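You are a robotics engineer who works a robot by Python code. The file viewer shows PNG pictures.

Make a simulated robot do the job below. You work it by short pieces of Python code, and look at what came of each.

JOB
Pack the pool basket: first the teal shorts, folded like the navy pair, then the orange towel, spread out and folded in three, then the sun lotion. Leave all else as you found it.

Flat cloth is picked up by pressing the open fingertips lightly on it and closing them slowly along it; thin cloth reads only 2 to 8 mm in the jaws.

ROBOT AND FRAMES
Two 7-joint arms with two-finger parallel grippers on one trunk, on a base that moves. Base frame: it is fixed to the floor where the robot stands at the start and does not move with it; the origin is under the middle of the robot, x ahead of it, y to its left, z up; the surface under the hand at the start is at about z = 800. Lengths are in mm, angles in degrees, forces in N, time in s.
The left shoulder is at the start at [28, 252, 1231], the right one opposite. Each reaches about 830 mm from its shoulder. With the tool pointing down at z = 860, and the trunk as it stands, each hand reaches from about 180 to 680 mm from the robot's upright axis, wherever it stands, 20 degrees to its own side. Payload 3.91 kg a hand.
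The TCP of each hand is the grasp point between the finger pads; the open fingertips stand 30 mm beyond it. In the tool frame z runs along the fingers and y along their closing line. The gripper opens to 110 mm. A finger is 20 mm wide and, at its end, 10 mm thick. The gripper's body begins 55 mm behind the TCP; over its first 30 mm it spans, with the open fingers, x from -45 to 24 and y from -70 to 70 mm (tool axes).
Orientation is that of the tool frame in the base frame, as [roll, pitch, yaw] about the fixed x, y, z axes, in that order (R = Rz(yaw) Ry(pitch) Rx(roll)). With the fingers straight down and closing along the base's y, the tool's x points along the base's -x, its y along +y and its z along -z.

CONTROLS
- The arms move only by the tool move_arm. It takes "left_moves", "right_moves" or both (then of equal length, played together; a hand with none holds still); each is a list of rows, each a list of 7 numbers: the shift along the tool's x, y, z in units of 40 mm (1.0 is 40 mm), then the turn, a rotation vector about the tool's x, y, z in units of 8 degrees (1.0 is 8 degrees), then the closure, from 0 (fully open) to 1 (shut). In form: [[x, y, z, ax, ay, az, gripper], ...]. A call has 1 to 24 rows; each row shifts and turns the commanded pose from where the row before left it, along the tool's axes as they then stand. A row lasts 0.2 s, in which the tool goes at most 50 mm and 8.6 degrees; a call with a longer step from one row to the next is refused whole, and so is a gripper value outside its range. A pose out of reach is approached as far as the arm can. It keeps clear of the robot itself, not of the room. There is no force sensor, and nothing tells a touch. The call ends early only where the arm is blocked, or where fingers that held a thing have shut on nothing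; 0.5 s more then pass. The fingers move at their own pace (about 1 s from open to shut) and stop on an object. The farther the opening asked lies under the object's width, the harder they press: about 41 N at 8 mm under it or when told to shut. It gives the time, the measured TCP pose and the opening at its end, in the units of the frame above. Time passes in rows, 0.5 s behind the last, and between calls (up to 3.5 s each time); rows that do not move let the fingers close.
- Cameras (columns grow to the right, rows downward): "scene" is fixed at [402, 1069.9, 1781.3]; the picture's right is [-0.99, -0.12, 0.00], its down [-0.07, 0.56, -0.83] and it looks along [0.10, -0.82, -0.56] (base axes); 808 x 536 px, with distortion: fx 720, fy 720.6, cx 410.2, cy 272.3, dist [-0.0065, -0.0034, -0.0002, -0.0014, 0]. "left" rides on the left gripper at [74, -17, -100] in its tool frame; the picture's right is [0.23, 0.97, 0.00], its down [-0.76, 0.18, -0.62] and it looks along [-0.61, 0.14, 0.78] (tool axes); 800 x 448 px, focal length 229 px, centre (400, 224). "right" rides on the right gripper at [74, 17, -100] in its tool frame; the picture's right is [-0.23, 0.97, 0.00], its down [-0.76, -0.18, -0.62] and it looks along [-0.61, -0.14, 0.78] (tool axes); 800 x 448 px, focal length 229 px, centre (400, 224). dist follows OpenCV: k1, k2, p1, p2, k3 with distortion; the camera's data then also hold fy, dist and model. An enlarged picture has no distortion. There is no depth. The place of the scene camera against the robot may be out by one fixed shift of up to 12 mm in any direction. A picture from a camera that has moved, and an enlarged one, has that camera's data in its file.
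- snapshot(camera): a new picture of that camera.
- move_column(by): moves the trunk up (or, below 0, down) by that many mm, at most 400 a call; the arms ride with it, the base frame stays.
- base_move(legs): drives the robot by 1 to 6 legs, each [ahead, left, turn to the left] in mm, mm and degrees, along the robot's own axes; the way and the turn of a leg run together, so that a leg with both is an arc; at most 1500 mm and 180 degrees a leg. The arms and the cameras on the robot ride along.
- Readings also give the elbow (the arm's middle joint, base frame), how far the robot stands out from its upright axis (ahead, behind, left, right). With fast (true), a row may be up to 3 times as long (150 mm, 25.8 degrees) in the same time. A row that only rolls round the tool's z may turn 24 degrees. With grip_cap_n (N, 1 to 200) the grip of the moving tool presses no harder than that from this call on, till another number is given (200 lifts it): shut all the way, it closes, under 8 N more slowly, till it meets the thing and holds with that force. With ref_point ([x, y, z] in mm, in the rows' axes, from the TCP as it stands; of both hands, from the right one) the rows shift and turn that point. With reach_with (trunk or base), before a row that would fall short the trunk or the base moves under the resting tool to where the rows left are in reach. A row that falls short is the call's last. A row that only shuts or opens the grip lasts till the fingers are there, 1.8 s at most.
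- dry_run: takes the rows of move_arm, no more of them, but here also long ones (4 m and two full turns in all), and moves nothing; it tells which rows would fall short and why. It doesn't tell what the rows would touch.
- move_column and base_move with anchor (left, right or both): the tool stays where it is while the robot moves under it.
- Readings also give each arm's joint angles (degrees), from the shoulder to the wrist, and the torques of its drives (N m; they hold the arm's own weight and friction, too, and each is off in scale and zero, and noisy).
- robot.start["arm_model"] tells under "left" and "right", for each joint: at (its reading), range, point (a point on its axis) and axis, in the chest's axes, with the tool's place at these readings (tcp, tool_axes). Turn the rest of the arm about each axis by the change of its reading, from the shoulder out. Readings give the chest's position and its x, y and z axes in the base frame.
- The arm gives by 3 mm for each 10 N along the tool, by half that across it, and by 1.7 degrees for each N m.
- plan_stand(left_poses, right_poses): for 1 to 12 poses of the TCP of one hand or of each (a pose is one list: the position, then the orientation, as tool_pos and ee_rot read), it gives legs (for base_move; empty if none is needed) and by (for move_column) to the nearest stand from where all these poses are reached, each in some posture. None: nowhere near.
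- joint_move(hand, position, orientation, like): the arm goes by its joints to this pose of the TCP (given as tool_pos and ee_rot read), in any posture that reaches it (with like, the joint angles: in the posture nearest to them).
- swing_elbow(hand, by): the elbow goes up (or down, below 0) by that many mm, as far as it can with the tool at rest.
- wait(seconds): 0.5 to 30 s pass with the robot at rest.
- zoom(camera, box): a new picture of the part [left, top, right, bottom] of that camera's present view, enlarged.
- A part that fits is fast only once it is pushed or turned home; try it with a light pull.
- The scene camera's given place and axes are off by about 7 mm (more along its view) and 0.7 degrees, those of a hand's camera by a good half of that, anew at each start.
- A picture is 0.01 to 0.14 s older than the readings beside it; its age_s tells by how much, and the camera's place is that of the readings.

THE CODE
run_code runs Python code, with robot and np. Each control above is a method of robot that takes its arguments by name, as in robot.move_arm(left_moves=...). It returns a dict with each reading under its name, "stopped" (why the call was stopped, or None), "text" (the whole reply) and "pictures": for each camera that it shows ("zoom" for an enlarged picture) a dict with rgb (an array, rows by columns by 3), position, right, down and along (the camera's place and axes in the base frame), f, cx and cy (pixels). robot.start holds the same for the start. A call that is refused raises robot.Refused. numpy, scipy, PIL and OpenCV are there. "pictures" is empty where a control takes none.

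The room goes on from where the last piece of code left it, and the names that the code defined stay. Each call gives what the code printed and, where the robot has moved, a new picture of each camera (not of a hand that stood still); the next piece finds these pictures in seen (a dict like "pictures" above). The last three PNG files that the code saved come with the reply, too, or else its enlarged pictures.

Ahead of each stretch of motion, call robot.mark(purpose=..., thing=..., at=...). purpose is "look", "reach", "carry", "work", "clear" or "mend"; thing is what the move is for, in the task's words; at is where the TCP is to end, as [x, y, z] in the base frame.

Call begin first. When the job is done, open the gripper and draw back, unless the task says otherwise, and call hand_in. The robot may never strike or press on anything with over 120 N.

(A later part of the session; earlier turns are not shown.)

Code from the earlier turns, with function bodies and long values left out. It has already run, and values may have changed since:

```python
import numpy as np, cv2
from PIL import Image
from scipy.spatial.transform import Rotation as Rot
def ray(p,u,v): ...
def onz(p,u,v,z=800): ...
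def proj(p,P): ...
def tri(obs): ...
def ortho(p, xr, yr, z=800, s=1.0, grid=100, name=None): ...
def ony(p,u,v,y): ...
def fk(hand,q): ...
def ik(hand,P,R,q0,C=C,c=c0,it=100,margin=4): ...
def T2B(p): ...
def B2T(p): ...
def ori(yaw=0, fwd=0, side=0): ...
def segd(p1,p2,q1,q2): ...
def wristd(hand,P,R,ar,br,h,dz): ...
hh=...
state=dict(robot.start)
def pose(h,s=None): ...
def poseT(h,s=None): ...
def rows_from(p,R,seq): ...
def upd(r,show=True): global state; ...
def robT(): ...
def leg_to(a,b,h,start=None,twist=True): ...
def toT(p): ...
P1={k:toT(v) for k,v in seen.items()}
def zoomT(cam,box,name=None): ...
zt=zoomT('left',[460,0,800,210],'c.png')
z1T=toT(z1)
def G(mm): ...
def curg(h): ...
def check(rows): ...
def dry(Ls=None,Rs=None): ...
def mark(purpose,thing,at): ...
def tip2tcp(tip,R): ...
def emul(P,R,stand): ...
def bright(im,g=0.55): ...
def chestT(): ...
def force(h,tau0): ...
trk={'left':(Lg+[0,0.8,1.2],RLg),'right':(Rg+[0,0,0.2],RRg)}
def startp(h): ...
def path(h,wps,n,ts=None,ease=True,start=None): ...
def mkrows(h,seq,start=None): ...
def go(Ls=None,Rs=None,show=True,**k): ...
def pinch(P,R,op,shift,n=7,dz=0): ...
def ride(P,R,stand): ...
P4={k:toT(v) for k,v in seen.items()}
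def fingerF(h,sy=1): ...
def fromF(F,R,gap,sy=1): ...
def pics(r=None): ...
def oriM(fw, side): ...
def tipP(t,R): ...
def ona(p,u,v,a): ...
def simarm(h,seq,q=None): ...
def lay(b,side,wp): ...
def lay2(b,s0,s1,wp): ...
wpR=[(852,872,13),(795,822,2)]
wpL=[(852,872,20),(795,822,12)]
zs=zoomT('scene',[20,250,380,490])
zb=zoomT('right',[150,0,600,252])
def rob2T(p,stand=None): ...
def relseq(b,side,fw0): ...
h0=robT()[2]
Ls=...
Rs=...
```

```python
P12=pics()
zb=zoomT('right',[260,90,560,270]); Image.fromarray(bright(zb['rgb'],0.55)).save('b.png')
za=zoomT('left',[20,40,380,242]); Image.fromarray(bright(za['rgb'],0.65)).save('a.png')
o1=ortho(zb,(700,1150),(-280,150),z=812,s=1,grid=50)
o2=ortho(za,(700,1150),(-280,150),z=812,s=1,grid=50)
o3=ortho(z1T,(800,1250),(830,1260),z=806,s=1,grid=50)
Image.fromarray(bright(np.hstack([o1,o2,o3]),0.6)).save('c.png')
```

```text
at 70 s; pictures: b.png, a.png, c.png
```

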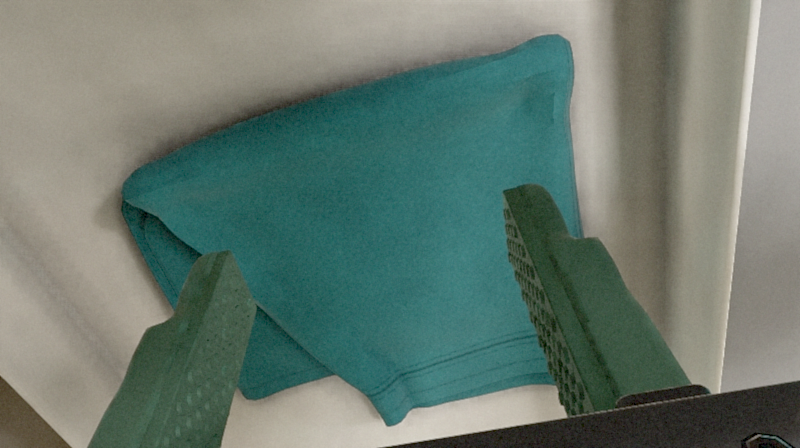

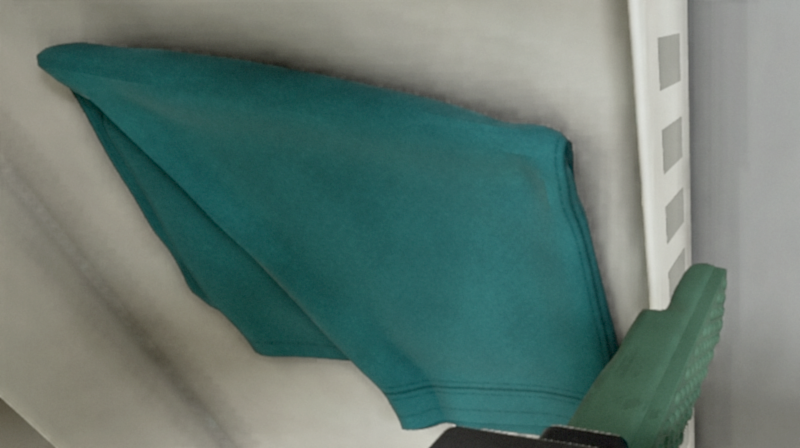

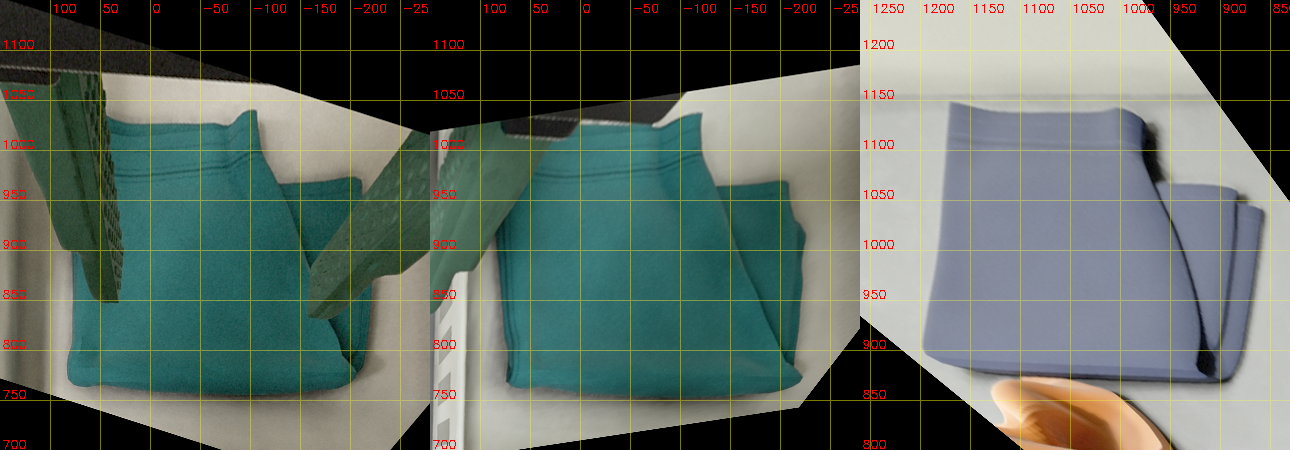

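```python
o1=ortho(P4['right'],(420,950),(850,1380),z=815,s=0.9,grid=50)
o2=ortho(P1['left'],(420,950),(850,1380),z=815,s=0.9,grid=50)
Image.fromarray(bright(np.hstack([o1,o2]),0.7)).save('c.png')
```

```text
at 70 s; pictures: c.png
```

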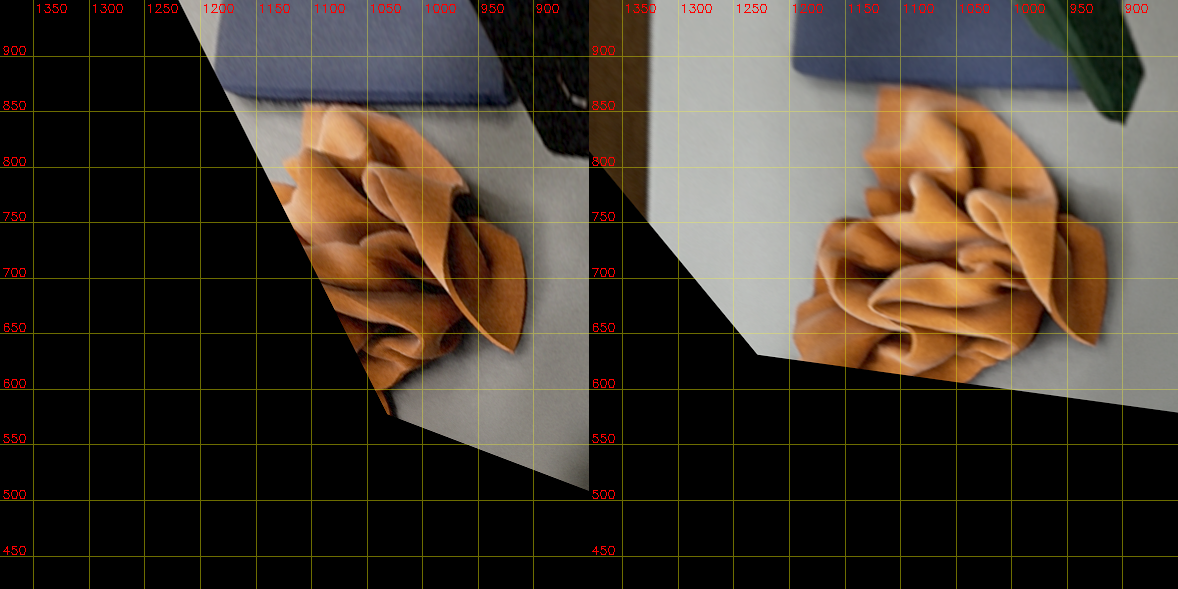

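```python
print('white corner',tri([(P1['left'],698,274),(z1T,648,372)]))
zf=zoomT('left',[680,200,800,340],'a.png')
print(onz(P12['left'],762,323,450),onz(P12['left'],762,323,300))
```

```text
white corner (array([1208.17, 1507.59,  777.89]), [3.334226678022882, 3.334226678023004])
[1651.42 2549.6   450.  ] [1857.13 3038.2   300.  ]
at 70 s; pictures: a.png
```

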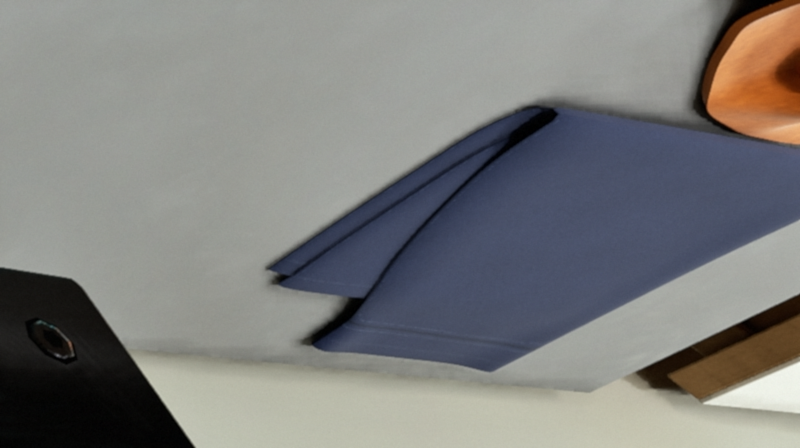

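```python
stand=(160,930,0)
mark('reach','orange towel',ride(*poseT('right'),stand)[0])
trk.clear()
r=upd(robot.base_move(legs=[leg_to(*stand)]))
```

```text
t 77.3 stopped None
left T [ 601.1 1066.1 1060.6] z-axis [-0.   -0.01 -1.  ] y-axis [ 0.    1.   -0.01] gap 68.9 q [130.7, 40.0, -81.6, 110.5, -75.1, 101.4, -107.4] tau [18.71, -1.92, 11.88, -3.28, 0.09, 0.16, -0.09]
right T [ 615.1  800.8 1059.9] z-axis [-0. -0. -1.] y-axis [ 0.  1. -0.] gap 69.2 q [153.3, 26.4, -110.8, 103.2, 119.6, -80.4, 68.8] tau [16.28, 0.25, 7.45, -2.6, -0.06, 0.01, -0.13]
robot T [149.7 901.3] 0.2 trunk [-382.0, 132.0]
at 77 s; pictures: scene, right, left
```

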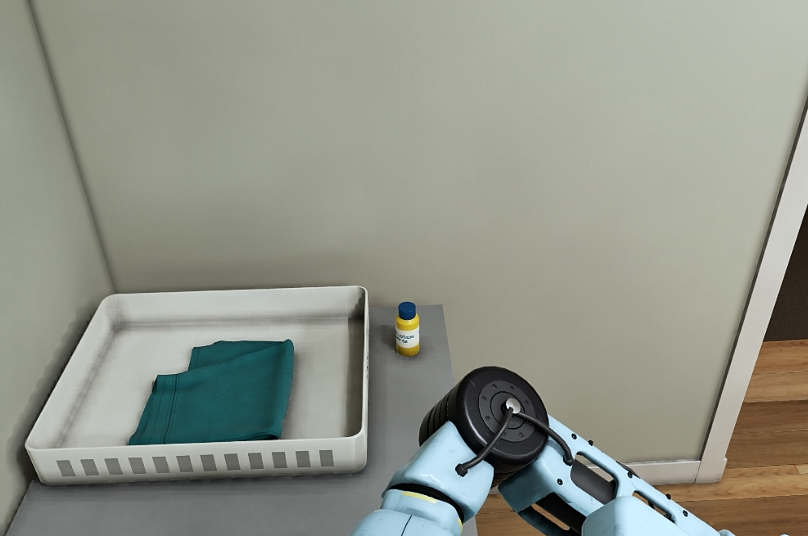

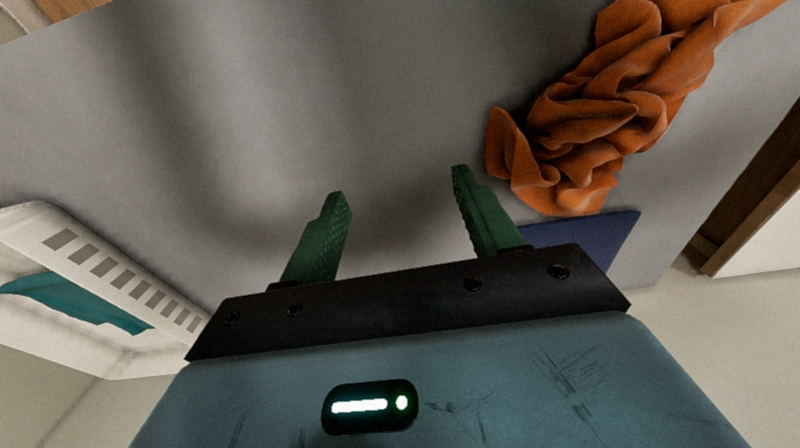

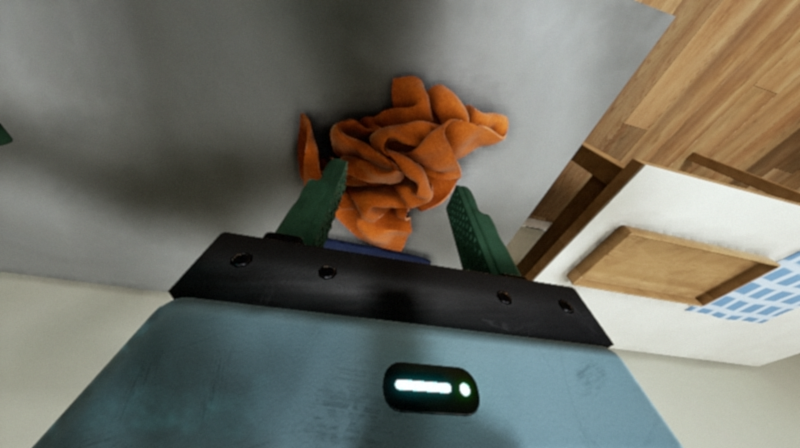

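```python
P13=pics()
tl=zoomT('left',[280,60,530,260]); Image.fromarray(bright(tl['rgb'],0.7)).save('a.png')
tr=zoomT('right',[470,0,800,225]); Image.fromarray(bright(tr['rgb'],0.6)).save('b.png')
tl2=zoomT('left',[370,65,520,165]); Image.fromarray(bright(tl2['rgb'],0.7)).save('c.png')
```

```text
at 77 s; pictures: a.png, b.png, c.png
```

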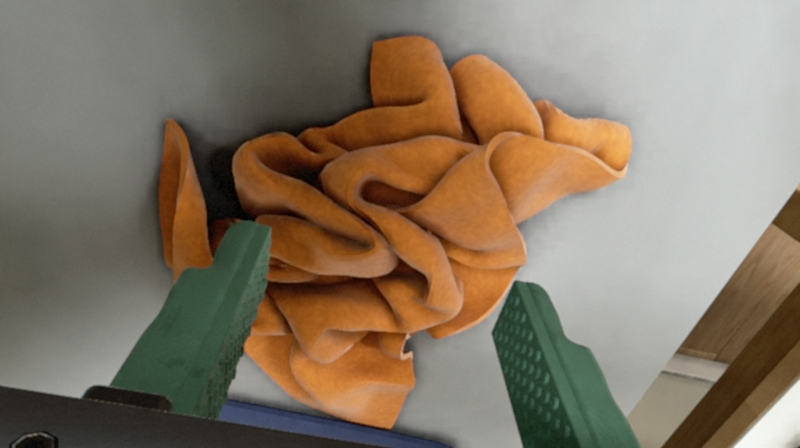

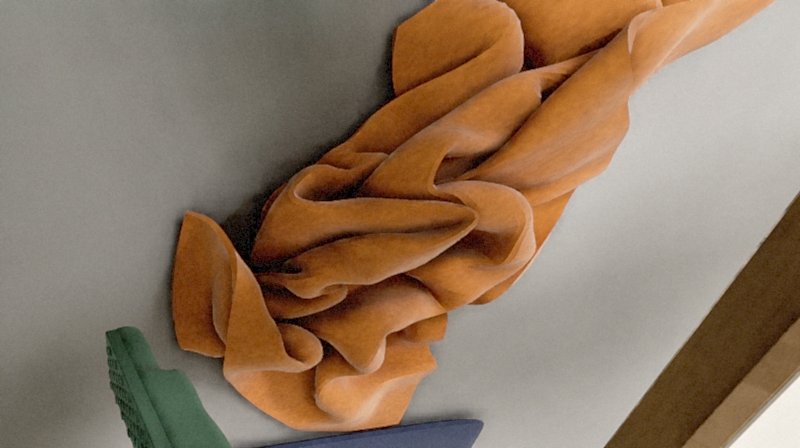

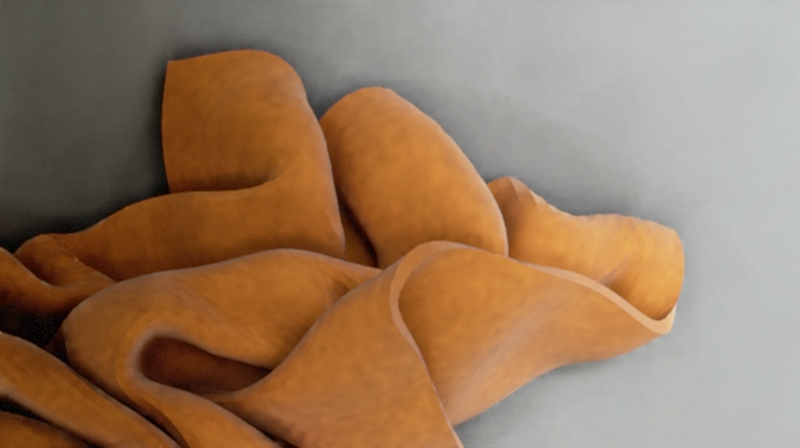

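```python
print('C1',tri([(tl,168,119),(tr,187,210),(zt,207,114)]))
print('C1 foot',tri([(tr,180,348),(zt,173,293)]))
print('C2',tri([(tl,373,42),(tr,396,28)]))
print('C2 edge',tri([(tl,374,107),(tr,395,97)]))
print('C4',tri([(tl,392,428),(tr,401,424),(zt,390,413)]))
print('C3',onz(tl,625,176,830))
t1=zoomT('right',[475,90,595,190]); Image.fromarray(bright(t1['rgb'],0.55)).save('a.png')
t2=zoomT('right',[520,0,700,130]); Image.fromarray(bright(t2['rgb'],0.55)).save('b.png')
t3=zoomT('left',[290,100,420,190]); Image.fromarray(bright(t3['rgb'],0.6)).save('c.png')
```

```text
C1 (array([639.68, 928.89, 805.31]), [0.5236280434582229, 1.487005809490061, 1.4308764327878423])
C1 foot (array([744.29, 921.93, 812.49]), [1.0871243931269108, 1.0871243931267411])
C2 (array([ 569.96, 1048.04,  796.56]), [0.5363524091744449, 0.5363524091745611])
C2 edge (array([ 604.72, 1056.08,  797.57]), [0.7686413435238156, 0.7686413435240446])
C4 (array([ 883.23, 1134.15,  800.02]), [0.5600975586170139, 0.7372380515648302, 1.2756030115933097])
C3 [ 599.91 1218.5   830.  ]
at 77 s; pictures: a.png, b.png, c.png
```

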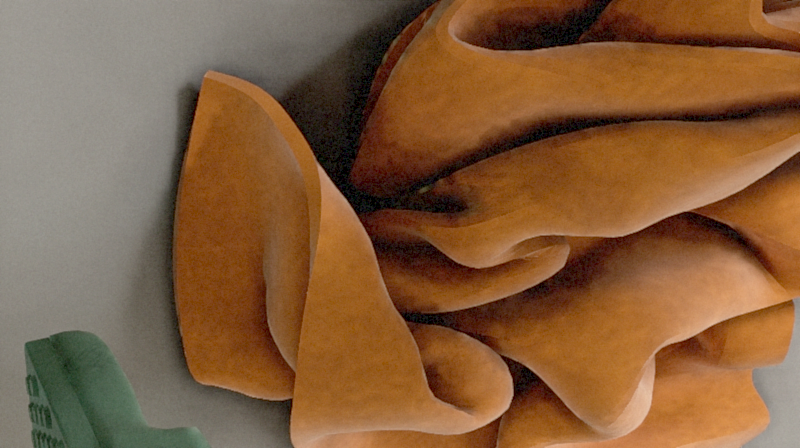

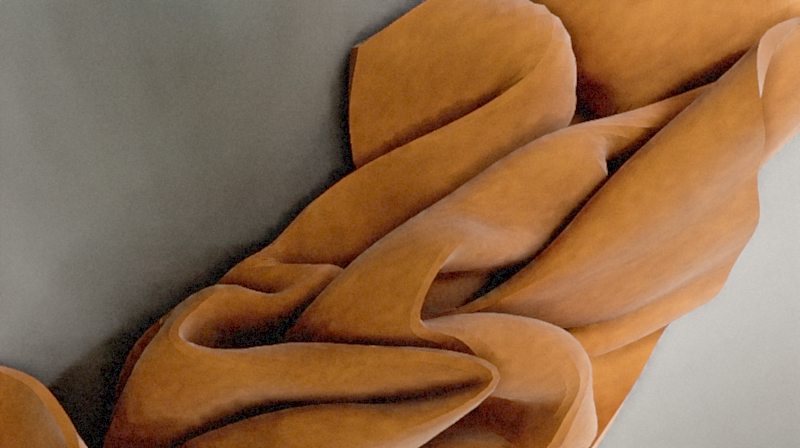

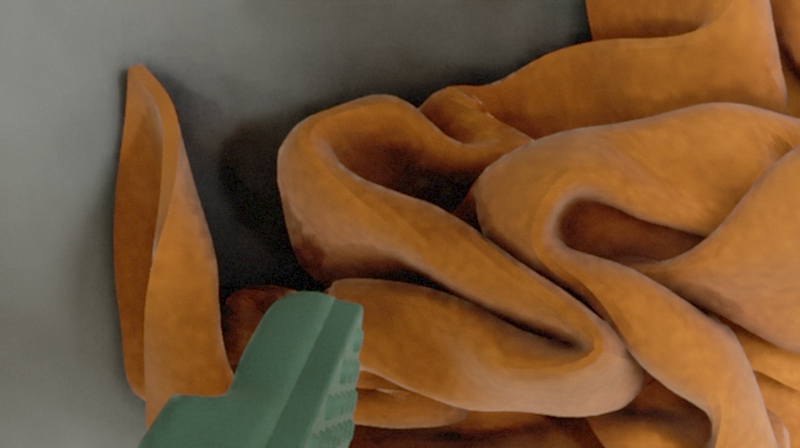

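```python
from scipy import ndimage as ndi
import matplotlib
def gray(p):
    q=dict(p); g=p['rgb'].astype(np.float32); q['rgb']=np.log(g[...,0]*0.6+g[...,1]*0.4+8); return q
def sweep(views,xr,yr,zs,s=1.5,sig=4):
    sc=[]
    V=[gray(v) for v in views]
    for z in zs:
        I=[ortho(v,xr,yr,z=z,s=s,grid=0) for v in V]
        Hs=[ndi.gaussian_filter(i,0.8)-ndi.gaussian_filter(i,5) for i in I]
        n=[np.sqrt(ndi.gaussian_filter(h*h,sig))+0.006 for h in Hs]
        c=0
        for j in range(1,len(I)): c=c+ndi.gaussian_filter(Hs[0]*Hs[j],sig)/(n[0]*n[j])
        sc.append(c)
    sc=np.array(sc); return np.array(zs)[sc.argmax(0)],sc.max(0)
xr,yr=(530,900),(890,1260)
Z,Sx=sweep([tl,tr,zt],xr,yr,np.arange(795,900,3.))
im=cv2.applyColorMap(np.clip((Z-795)/105*255,0,255).astype(np.uint8),cv2.COLORMAP_JET)[...,::-1].copy()
im[Sx<0.55]=0
im=cv2.resize(im,None,fx=2.5,fy=2.5,interpolation=cv2.INTER_NEAREST)
o=bright(ortho(tl,xr,yr,z=825,s=0.6,grid=50),0.7)
hh=min(o.shape[0],im.shape[0])
Image.fromarray(np.hstack([im[:hh],o[:hh]])).save('a.png')
```

```text
Traceback (most recent call last):
  File "code55", line 3, in <module>
    import matplotlib
ModuleNotFoundError: No module named 'matplotlib'
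at 77 s; pictures: none, as the robot has not moved
```

```python
from scipy import ndimage as ndi
def gray(p):
    q=dict(p); g=p['rgb'].astype(np.float32); q['rgb']=np.log(g[...,0]*0.6+g[...,1]*0.4+8); return q
def sweep(views,xr,yr,zs,s=1.5,sig=4):
    sc=[]
    V=[gray(v) for v in views]
    for z in zs:
        I=[ortho(v,xr,yr,z=z,s=s,grid=0) for v in V]
        Hs=[ndi.gaussian_filter(i,0.8)-ndi.gaussian_filter(i,5) for i in I]
        n=[np.sqrt(ndi.gaussian_filter(h*h,sig))+0.006 for h in Hs]
        c=0
        for j in range(1,len(I)): c=c+ndi.gaussian_filter(Hs[0]*Hs[j],sig)/(n[0]*n[j])
        sc.append(c)
    sc=np.array(sc); return np.array(zs)[sc.argmax(0)],sc.max(0)
xr,yr=(530,900),(890,1260)
Z,Sx=sweep([tl,tr,zt],xr,yr,np.arange(795,900,3.))
im=cv2.applyColorMap(np.clip((Z-795)/105*255,0,255).astype(np.uint8),cv2.COLORMAP_JET)[...,::-1].copy()
im[Sx<0.55]=0
im=cv2.resize(im,None,fx=2.5,fy=2.5,interpolation=cv2.INTER_NEAREST)
o=bright(ortho(tl,xr,yr,z=825,s=0.6,grid=50),0.7)
hh=min(o.shape[0],im.shape[0])
Image.fromarray(np.hstack([im[:hh],o[:hh]])).save('a.png')
```

```text
at 77 s; pictures: a.png
```

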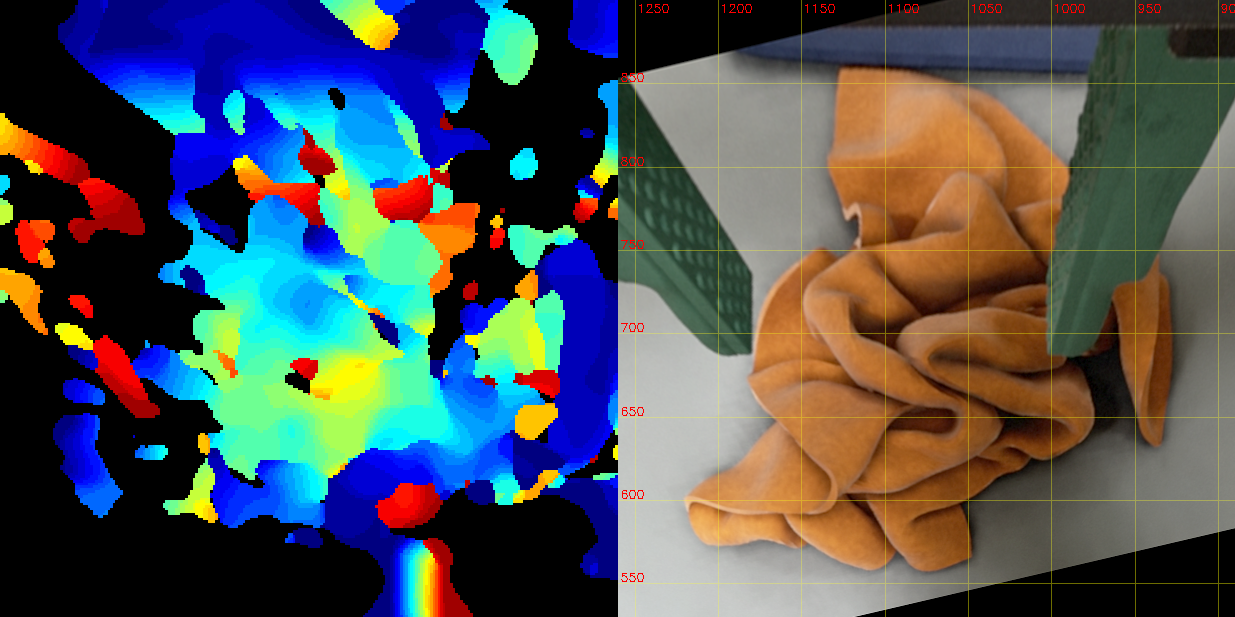

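```python
RC2=ori(178,0,0); RC1=ori(0,25,0)
LhC2=tipP([586,1072,850],RC2); RhC1=tipP([640,850,880],RC1)
Ls=path('left',[([594,1069,975],ori(89,0,0),G(60)),(LhC2,RC2,G(46))],16,ts=[0.5,1])
Rs=path('right',[(RhC1,RC1,G(56))],16)
print(check(mkrows('left',Ls)))
# what follows: lift and spread
A=[(tipP([586,1072,800],RC2),RC2,1),(tipP([560,1150,900],ori(150)),ori(150),1),(tipP([640,1141,1330],oriM(35,0)),oriM(35,0),1)]
B=[(tipP([668,936,803],RC1),RC1,1),(tipP([640,860,900],ori(40,20)),ori(40,20),1),(tipP([640,661,1330],oriM(35,0)),oriM(35,0),1)]
dry(Ls+A,Rs+B)
```

```text
(np.float64(14.3), np.float64(13.9))
{'left_moves': (np.float64(429.3), np.float64(68.6)), 'right_moves': (np.float64(467.9), np.float64(58.3))} every row is in reach
at 77 s; pictures: scene
```

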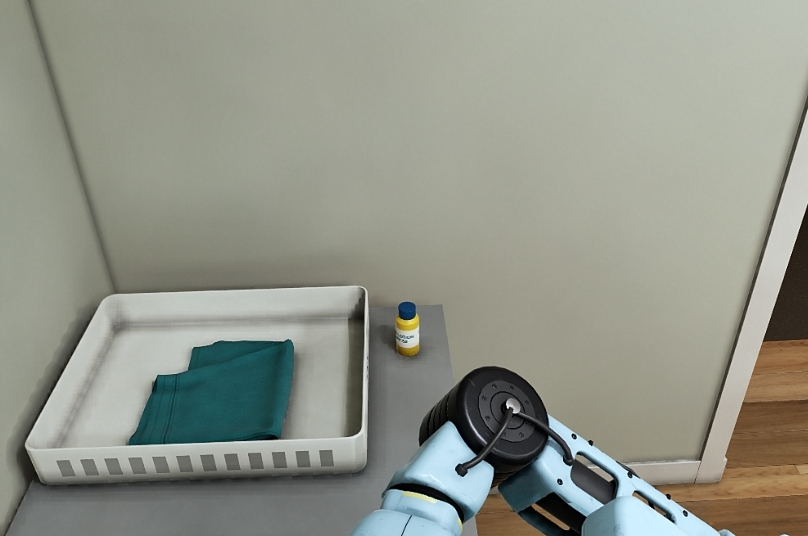

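```python
mark('reach','orange towel',LhC2)
r=go(Ls,Rs,fast=True)
u1=zoomT('left',[270,60,570,230]); Image.fromarray(bright(u1['rgb'],0.6)).save('a.png')
u2=zoomT('right',[440,40,800,242]); Image.fromarray(bright(u2['rgb'],0.55)).save('b.png')
```

```text
t 81.0 stopped None
left T [ 586.7 1072.2  879.6] z-axis [-0.  0. -1.] y-axis [-0.03 -1.    0.  ] gap 45.9 q [118.5, 43.0, -99.0, 118.2, -94.1, 82.2, 73.6] tau [18.04, -1.01, 12.12, -1.0, 0.04, 0.08, -0.13]
right T [627.2 850.8 906.6] z-axis [ 0.42 -0.   -0.91] y-axis [0. 1. 0.] gap 57.1 q [144.8, 13.7, -124.8, 116.7, 74.4, -58.9, 107.2] tau [16.88, 1.7, 6.75, -2.11, -0.33, -0.12, -0.09]
robot T [149.7 901.4] 0.2 trunk [-382.0, 132.0]
left err [ 0.7  0.2 -0.4] 0.2
right err [-0.1  0.8 -0.6] 0.3
at 81 s; pictures: scene, right, left, a.png, b.png
```

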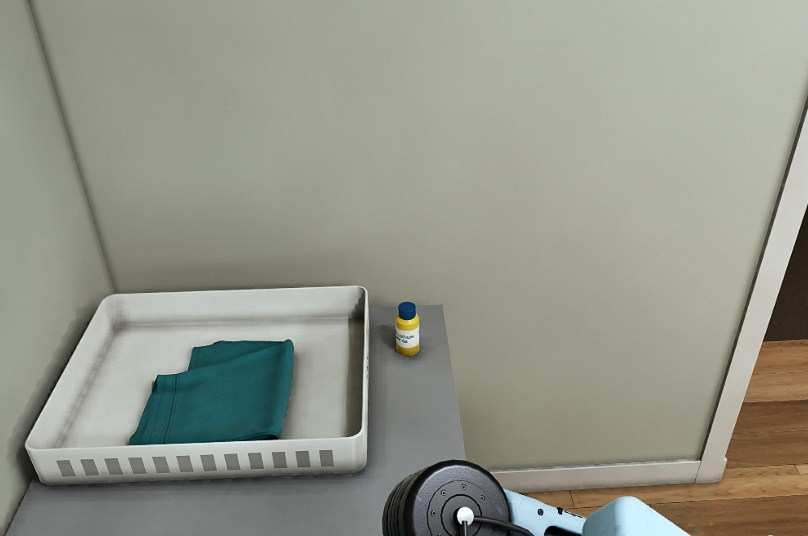

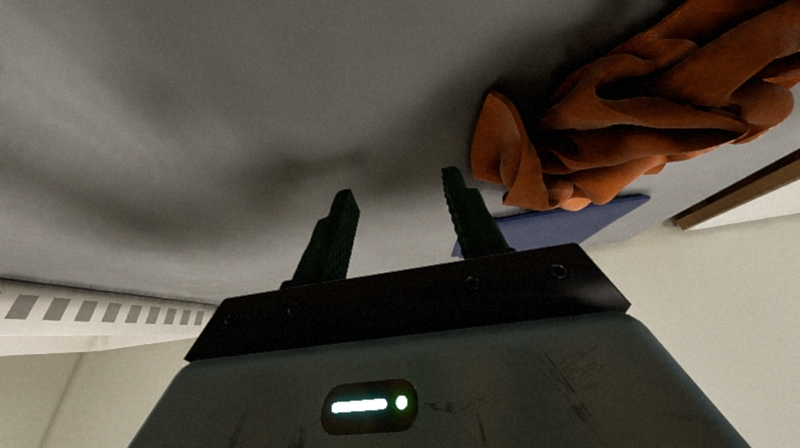

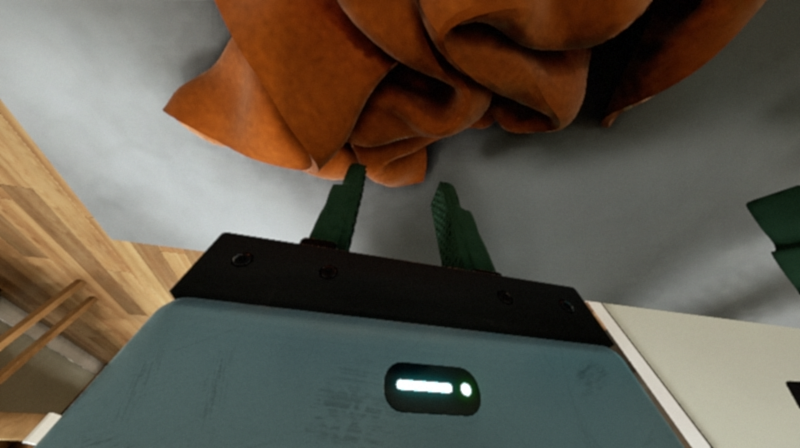

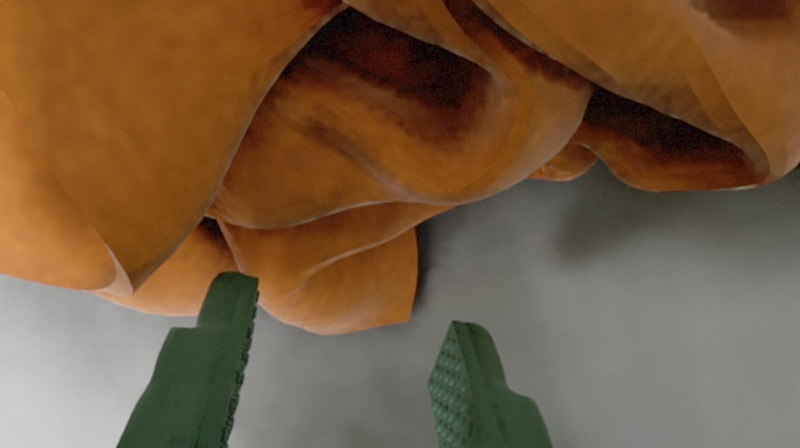

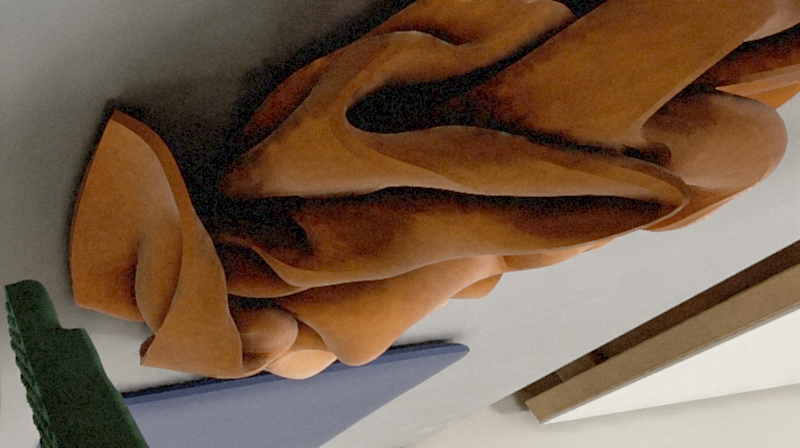

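```python
P14=pics()
print('C2',tri([(u1,410,321),(tl2,167,61),(t2,352,47)]))
print('crest near',tri([(u1,320,334),(tl2,255,50)]))
print('C3',tri([(P14['left'],164,108),(tl2,672,330)]))
print('C1',tri([(u2,113,110),(t3,133,66),(t1,207,70)]))
print('foot',tri([(u2,76,304),(t1,195,380)]))
for z in (800,810,820,830): print(z,[onz(u1,u,v,z).round()[:2] for u,v in [(410,321),(416,230),(320,334),(262,310),(240,260),(300,280)]],[onz(tl2,u,v,z).round()[:2] for u,v in [(167,61),(290,65),(320,120),(340,230),(270,182)]])
# upper edge of the flap: match along epipolar lines
def tri_curve(p1,u,v,p2,curve):
    c=np.array(curve,float); t=np.linspace(0,len(c)-1,200); cc=np.stack([np.interp(t,np.arange(len(c)),c[:,i]) for i in (0,1)],1)
    rs=[tri([(p1,u,v),(p2,*q)]) for q in cc]; i=int(np.argmin([r[1][0] for r in rs])); return rs[i][0].round(),round(rs[i][1][0],1)
for u,v in [(158,85),(172,130),(165,200),(150,262)]:
    print('upper',tri_curve(t3,u,v,u2,[(118,113),(150,135),(172,170),(184,215),(180,260),(165,320)]))
for u,v in [(122,130),(113,220),(118,300)]:
    print('lower',tri_curve(t3,u,v,u2,[(113,110),(90,160),(74,220),(70,260),(76,304)]))
```

```text
C2 (array([ 569.62, 1047.58,  795.68]), [0.3464540231843182, 0.5213040745769031, 0.30507282169145017])
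crest near (array([ 560.14, 1074.72,  797.71]), [1.7218314524588716, 1.7218314524591363])
C3 (array([ 601.47, 1222.29,  824.81]), [0.6904863810922565, 0.6904863810927374])
C1 (array([640.32, 928.07, 804.66]), [1.0041175431949438, 0.9153572144964603, 0.7499640216620412])
foot (array([748.04, 923.89, 805.22]), [0.2532048291428541, 0.25320482914288084])
800 [array([ 572., 1048.]), array([ 601., 1054.]), array([ 561., 1077.]), array([ 566., 1097.]), array([ 582., 1105.]), array([ 579., 1086.])] [array([ 569., 1048.]), array([ 562., 1084.]), array([ 573., 1097.]), array([ 602., 1113.]), array([ 593., 1087.])]
810 [array([ 577., 1050.]), array([ 605., 1056.]), array([ 567., 1077.]), array([ 571., 1096.]), array([ 586., 1104.]), array([ 583., 1086.])] [array([ 568., 1048.]), array([ 561., 1083.]), array([ 572., 1096.]), array([ 600., 1111.]), array([ 592., 1086.])]
820 [array([ 582., 1053.]), array([ 608., 1058.]), array([ 572., 1078.]), array([ 577., 1096.]), array([ 591., 1103.]), array([ 588., 1086.])] [array([ 567., 1048.]), array([ 560., 1082.]), array([ 571., 1094.]), array([ 598., 1109.]), array([ 590., 1085.])]
830 [array([ 587., 1055.]), array([ 612., 1060.]), array([ 578., 1078.]), array([ 582., 1095.]), array([ 595., 1102.]), array([ 593., 1086.])] [array([ 566., 1048.]), array([ 559., 1081.]), array([ 570., 1093.]), array([ 596., 1108.]), array([ 588., 1084.])]
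upper (array([646., 933., 799.]), 1.3)
upper (array([652., 942., 813.]), 0.0)
upper (array([664., 947., 835.]), 0.0)
upper (array([679., 946., 846.]), 0.0)
lower (array([659., 924., 802.]), 0.0)
lower (array([688., 920., 802.]), 0.1)
lower (array([716., 920., 800.]), 0.0)
at 81 s; pictures: none, as the robot has not moved
```

```python
LgC2=tipP([579,1073,797],RC2)
Ls=path('left',[(LgC2+[0,0,14],RC2,G(42)),(LgC2,RC2,G(42))],5,ts=[0.6,1])
Ls+=Ls[-1:]+pinch(LgC2,RC2,42,0,n=6); Ls+=Ls[-1:]
mark('reach','orange towel',LgC2)
r=go(Ls)
u1=zoomT('left',[270,90,530,236]); Image.fromarray(bright(u1['rgb'],0.6)).save('a.png')
```

```text
t 83.9 stopped None
left T [ 581.  1072.7  835.9] z-axis [ 0.02  0.   -1.  ] y-axis [-0.03 -1.   -0.01] gap 6.7 q [114.7, 42.5, -102.6, 118.1, -100.6, 78.1, 75.1] tau [8.68, -0.81, 2.71, -0.93, 0.45, -0.41, -0.13]
right T [626.4 850.1 907.6] z-axis [ 0.42 -0.   -0.91] y-axis [0. 1. 0.] gap 57.1 q [144.9, 13.8, -124.7, 116.8, 74.5, -59.0, 107.1] tau [17.36, 0.34, 5.93, -1.18, -0.31, -0.05, -0.12]
robot T [149.7 901.4] 0.2 trunk [-382.0, 132.0]
left err [ 2.  -0.3  8.9] 1.0
at 84 s; pictures: scene, left, a.png
```

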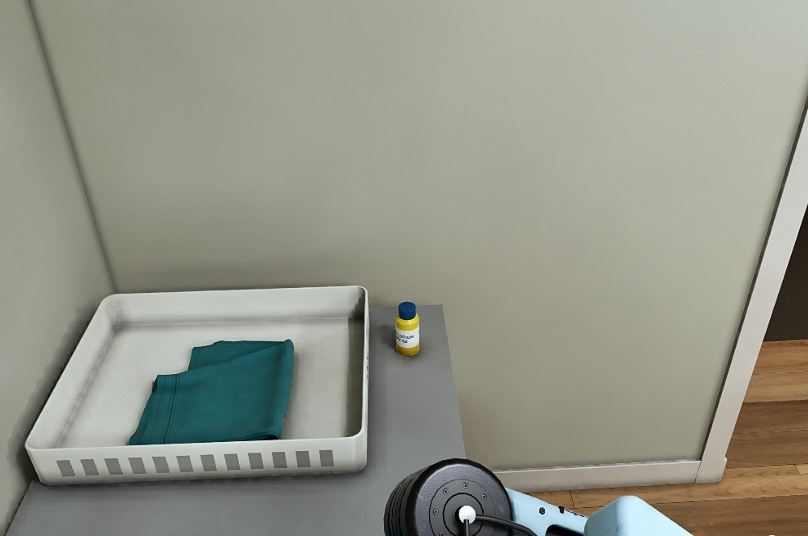

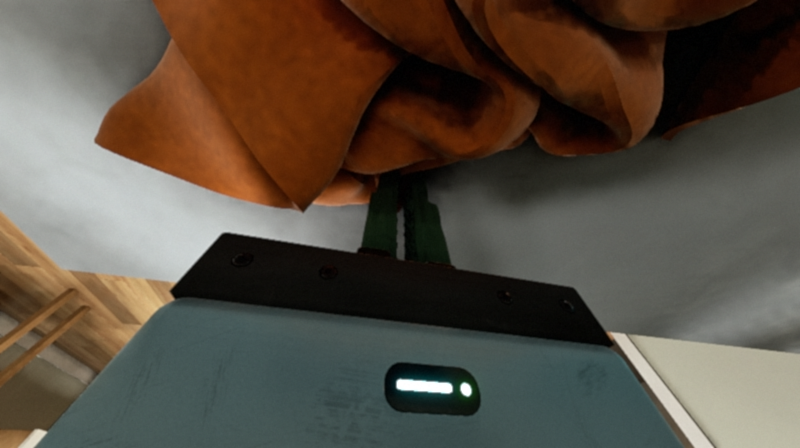

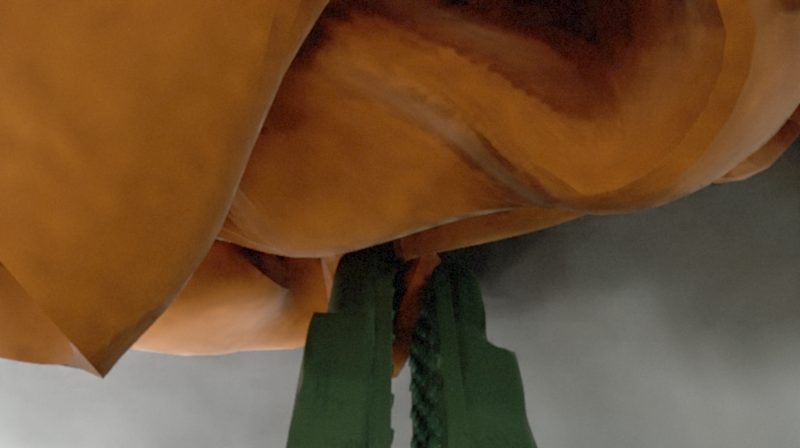

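```python
RL3=ori(160,0,-8)
Ls=path('left',[(tipP([572,1080,840],RC2),RC2,1),(tipP([560,1150,885],RL3),RL3,1)],8,ts=[0.35,1])
RC1=ori(0,25,0)
Rs=path('right',[(tipP([632,935,850],RC1),RC1,G(48))],8)
mark('reach','orange towel',Rs[-1][0])
r=go(Ls,Rs)
u1=zoomT('left',[220,20,620,244]); Image.fromarray(bright(u1['rgb'],0.6)).save('a.png')
u2=zoomT('right',[280,70,560,226]); Image.fromarray(bright(u2['rgb'],0.55)).save('b.png')
```

```text
t 86.1 stopped None
left T [ 560.9 1154.   915.5] z-axis [ 0.   -0.14 -0.99] y-axis [-0.34 -0.93  0.13] gap 5.3 q [122.7, 63.5, -97.2, 126.2, -86.9, 79.1, 41.9] tau [14.18, -1.84, 11.81, -1.74, 0.03, 0.01, -0.15]
right T [619.3 935.9 877.5] z-axis [ 0.42  0.   -0.91] y-axis [-0.  1.  0.] gap 47.3 q [139.4, -0.5, -121.9, 105.8, 75.9, -60.8, 111.0] tau [17.21, 2.81, 7.16, -1.96, -0.39, 0.03, -0.08]
robot T [149.7 901.4] 0.2 trunk [-382.0, 132.0]
left err [ 0.9 -0.2  0.8] 0.2
right err [-0.   0.9  0.3] 0.2
at 86 s; pictures: scene, right, left, a.png, b.png
```

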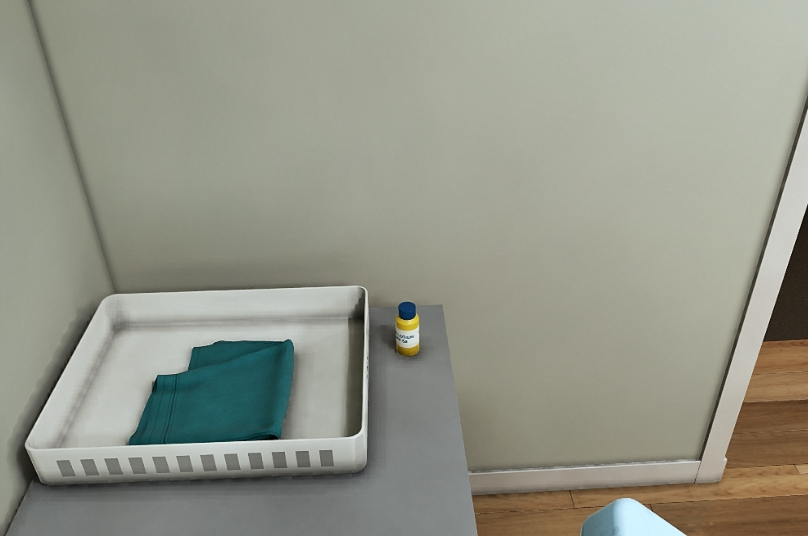

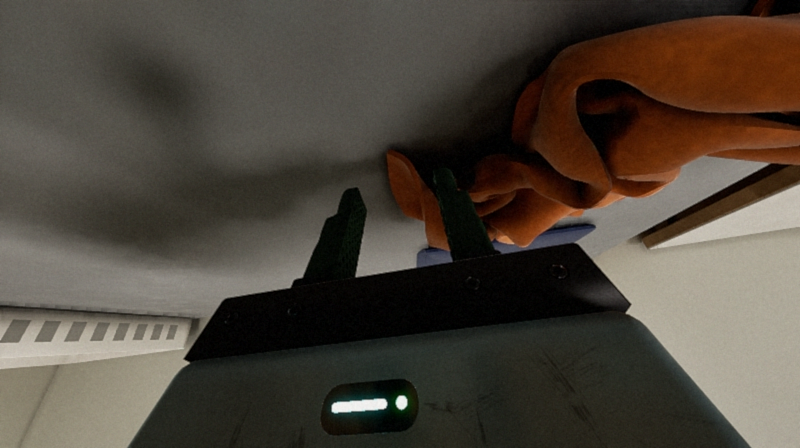

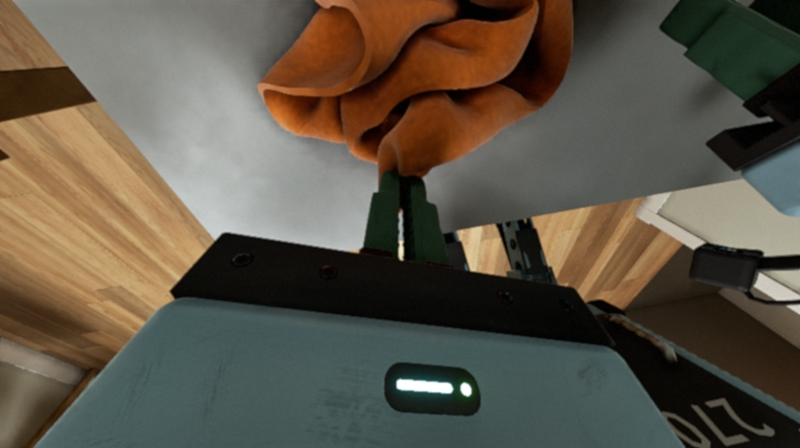

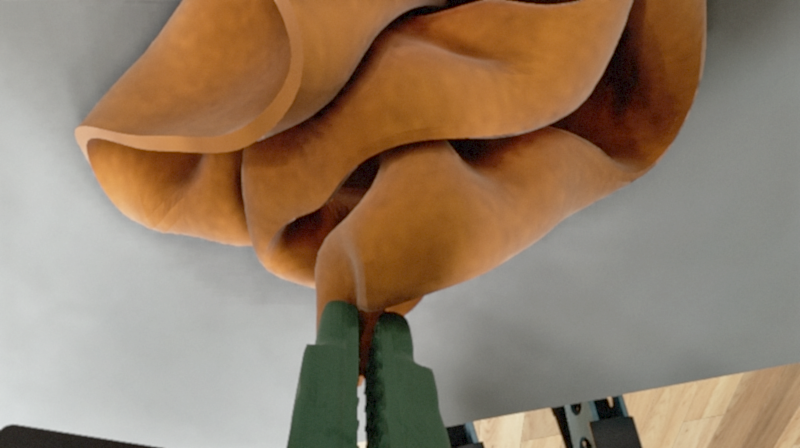

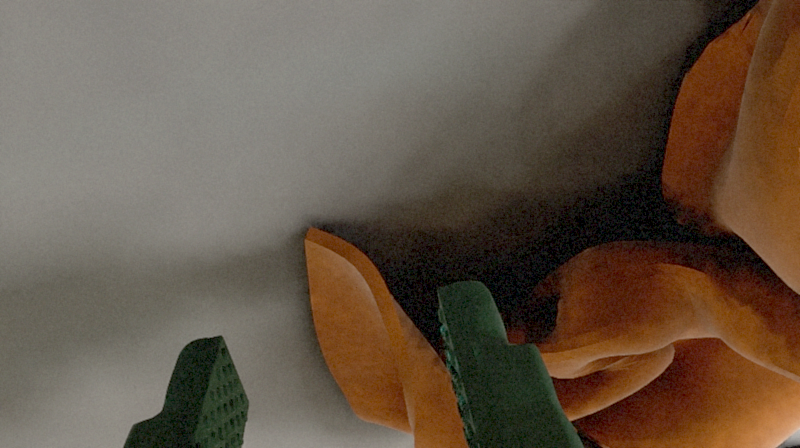

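```python
c1=onz(u2,308,228,804); print('C1',c1)
RgC1=tip2tcp([c1[0]+22,c1[1]+7,801],RC1); print(RgC1)
Rs=path('right',[(RgC1,RC1,G(48))],5)
Rs+=pinch(RgC1,RC1,48,0,n=5); Rs+=Rs[-1:]
mark('reach','orange towel',RgC1)
r=go(None,Rs)
u2=zoomT('right',[280,100,560,256]); Image.fromarray(bright(u2['rgb'],0.55)).save('b.png')
```

```text
C1 [640.75 929.59 804.  ]
[657.32 936.59 831.57]
t 99.0 stopped None
left T [ 560.7 1154.   915.1] z-axis [-0.   -0.13 -0.99] y-axis [-0.34 -0.93  0.13] gap 5.3 q [122.4, 63.5, -97.4, 126.1, -87.1, 79.0, 42.0] tau [14.73, -1.41, 11.94, -1.47, 0.12, -0.06, -0.2]
right T [657.7 937.  831.7] z-axis [ 0.42  0.   -0.91] y-axis [-0.  1.  0.] gap 4.2 q [132.7, -2.3, -125.9, 96.0, 72.9, -56.6, 106.8] tau [17.82, 1.4, 6.92, -1.71, -0.39, -0.01, -0.15]
robot T [149.7 901.4] 0.2 trunk [-382.0, 132.0]
right err [0.3 0.4 0.1] 0.2
at 99 s; pictures: scene, right, b.png
```

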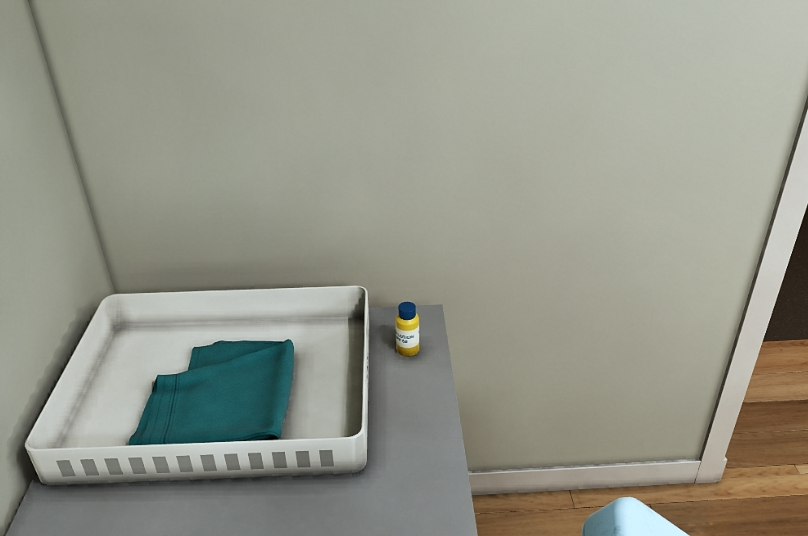

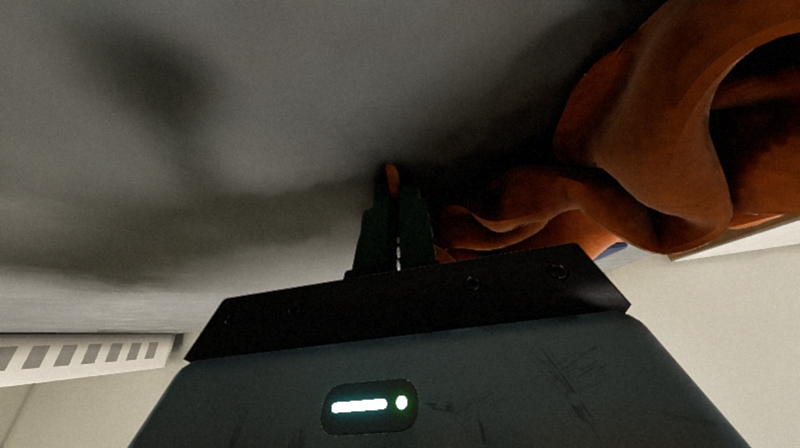

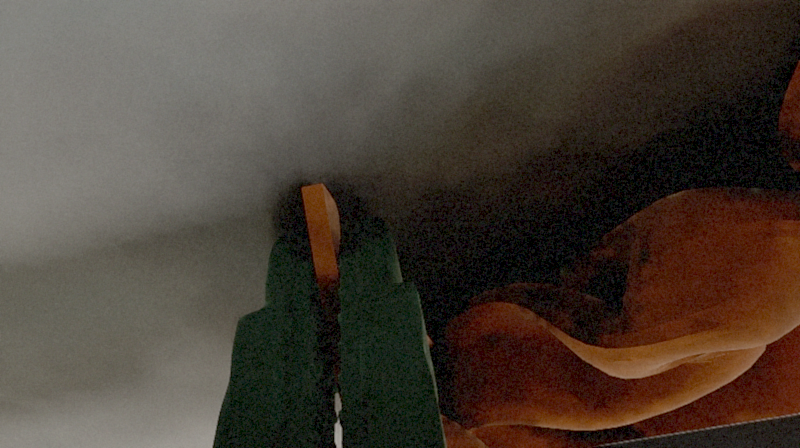

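```python
RLu=oriM(25,-10); RRu=oriM(25,0)
Lu=tipP([660,1105,1330],RLu); Ru=tipP([660,765,1330],RRu)
Ls=path('left',[(tipP([600,1135,1080],ori(120,0,-10)),ori(120,0,-10),1),(Lu,RLu,1)],18,ts=[0.48,1])
Rs=path('right',[(tipP([625,830,1040],ori(58,8,0)),ori(58,8,0),1),(Ru,RRu,1)],18,ts=[0.48,1])
dry(Ls,Rs)
```

```text
{'left_moves': (np.float64(32.0), np.float64(5.7)), 'right_moves': (np.float64(38.3), np.float64(8.6))} every row is in reach
at 99 s; pictures: scene
```

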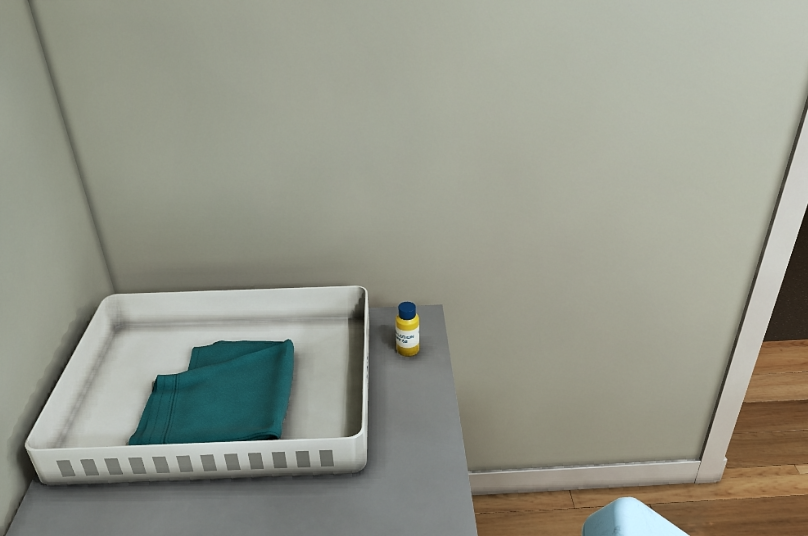

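```python
Ls=path('left',[(tipP([600,1135,1080],ori(120,0,-10)),ori(120,0,-10),1),(Lu,RLu,1)],19,ts=[0.48,1])
Rs=path('right',[(tipP([625,830,1040],ori(56,8,0)),ori(56,8,0),1),(Ru,RRu,1)],19,ts=[0.48,1])
mark('work','orange towel',Ru)
r=go(Ls,Rs)
```

```text
t 103.3 stopped None
left T [ 647.3 1110.  1357. ] z-axis [ 0.42 -0.17 -0.89] y-axis [-0.91  0.   -0.42] gap 4.8 q [157.6, 34.5, -73.0, 77.2, -75.9, 109.5, -41.1] tau [16.64, -2.81, 9.29, -3.83, -0.04, -0.44, -0.19]
right T [ 647.7  765.2 1357.1] z-axis [ 0.42  0.   -0.91] y-axis [-0.91 -0.   -0.42] gap 3.6 q [167.2, 22.6, -88.7, 72.6, 108.5, -106.2, -37.1] tau [14.73, -1.26, 5.34, -3.27, -0.43, 0.49, -0.06]
robot T [149.6 901.5] 0.2 trunk [-382.0, 132.0]
left err [-0.2 -0.2  0.2] 0.1
right err [ 0.4  0.2 -0.1] 0.2
at 103 s; pictures: scene, right, left
```

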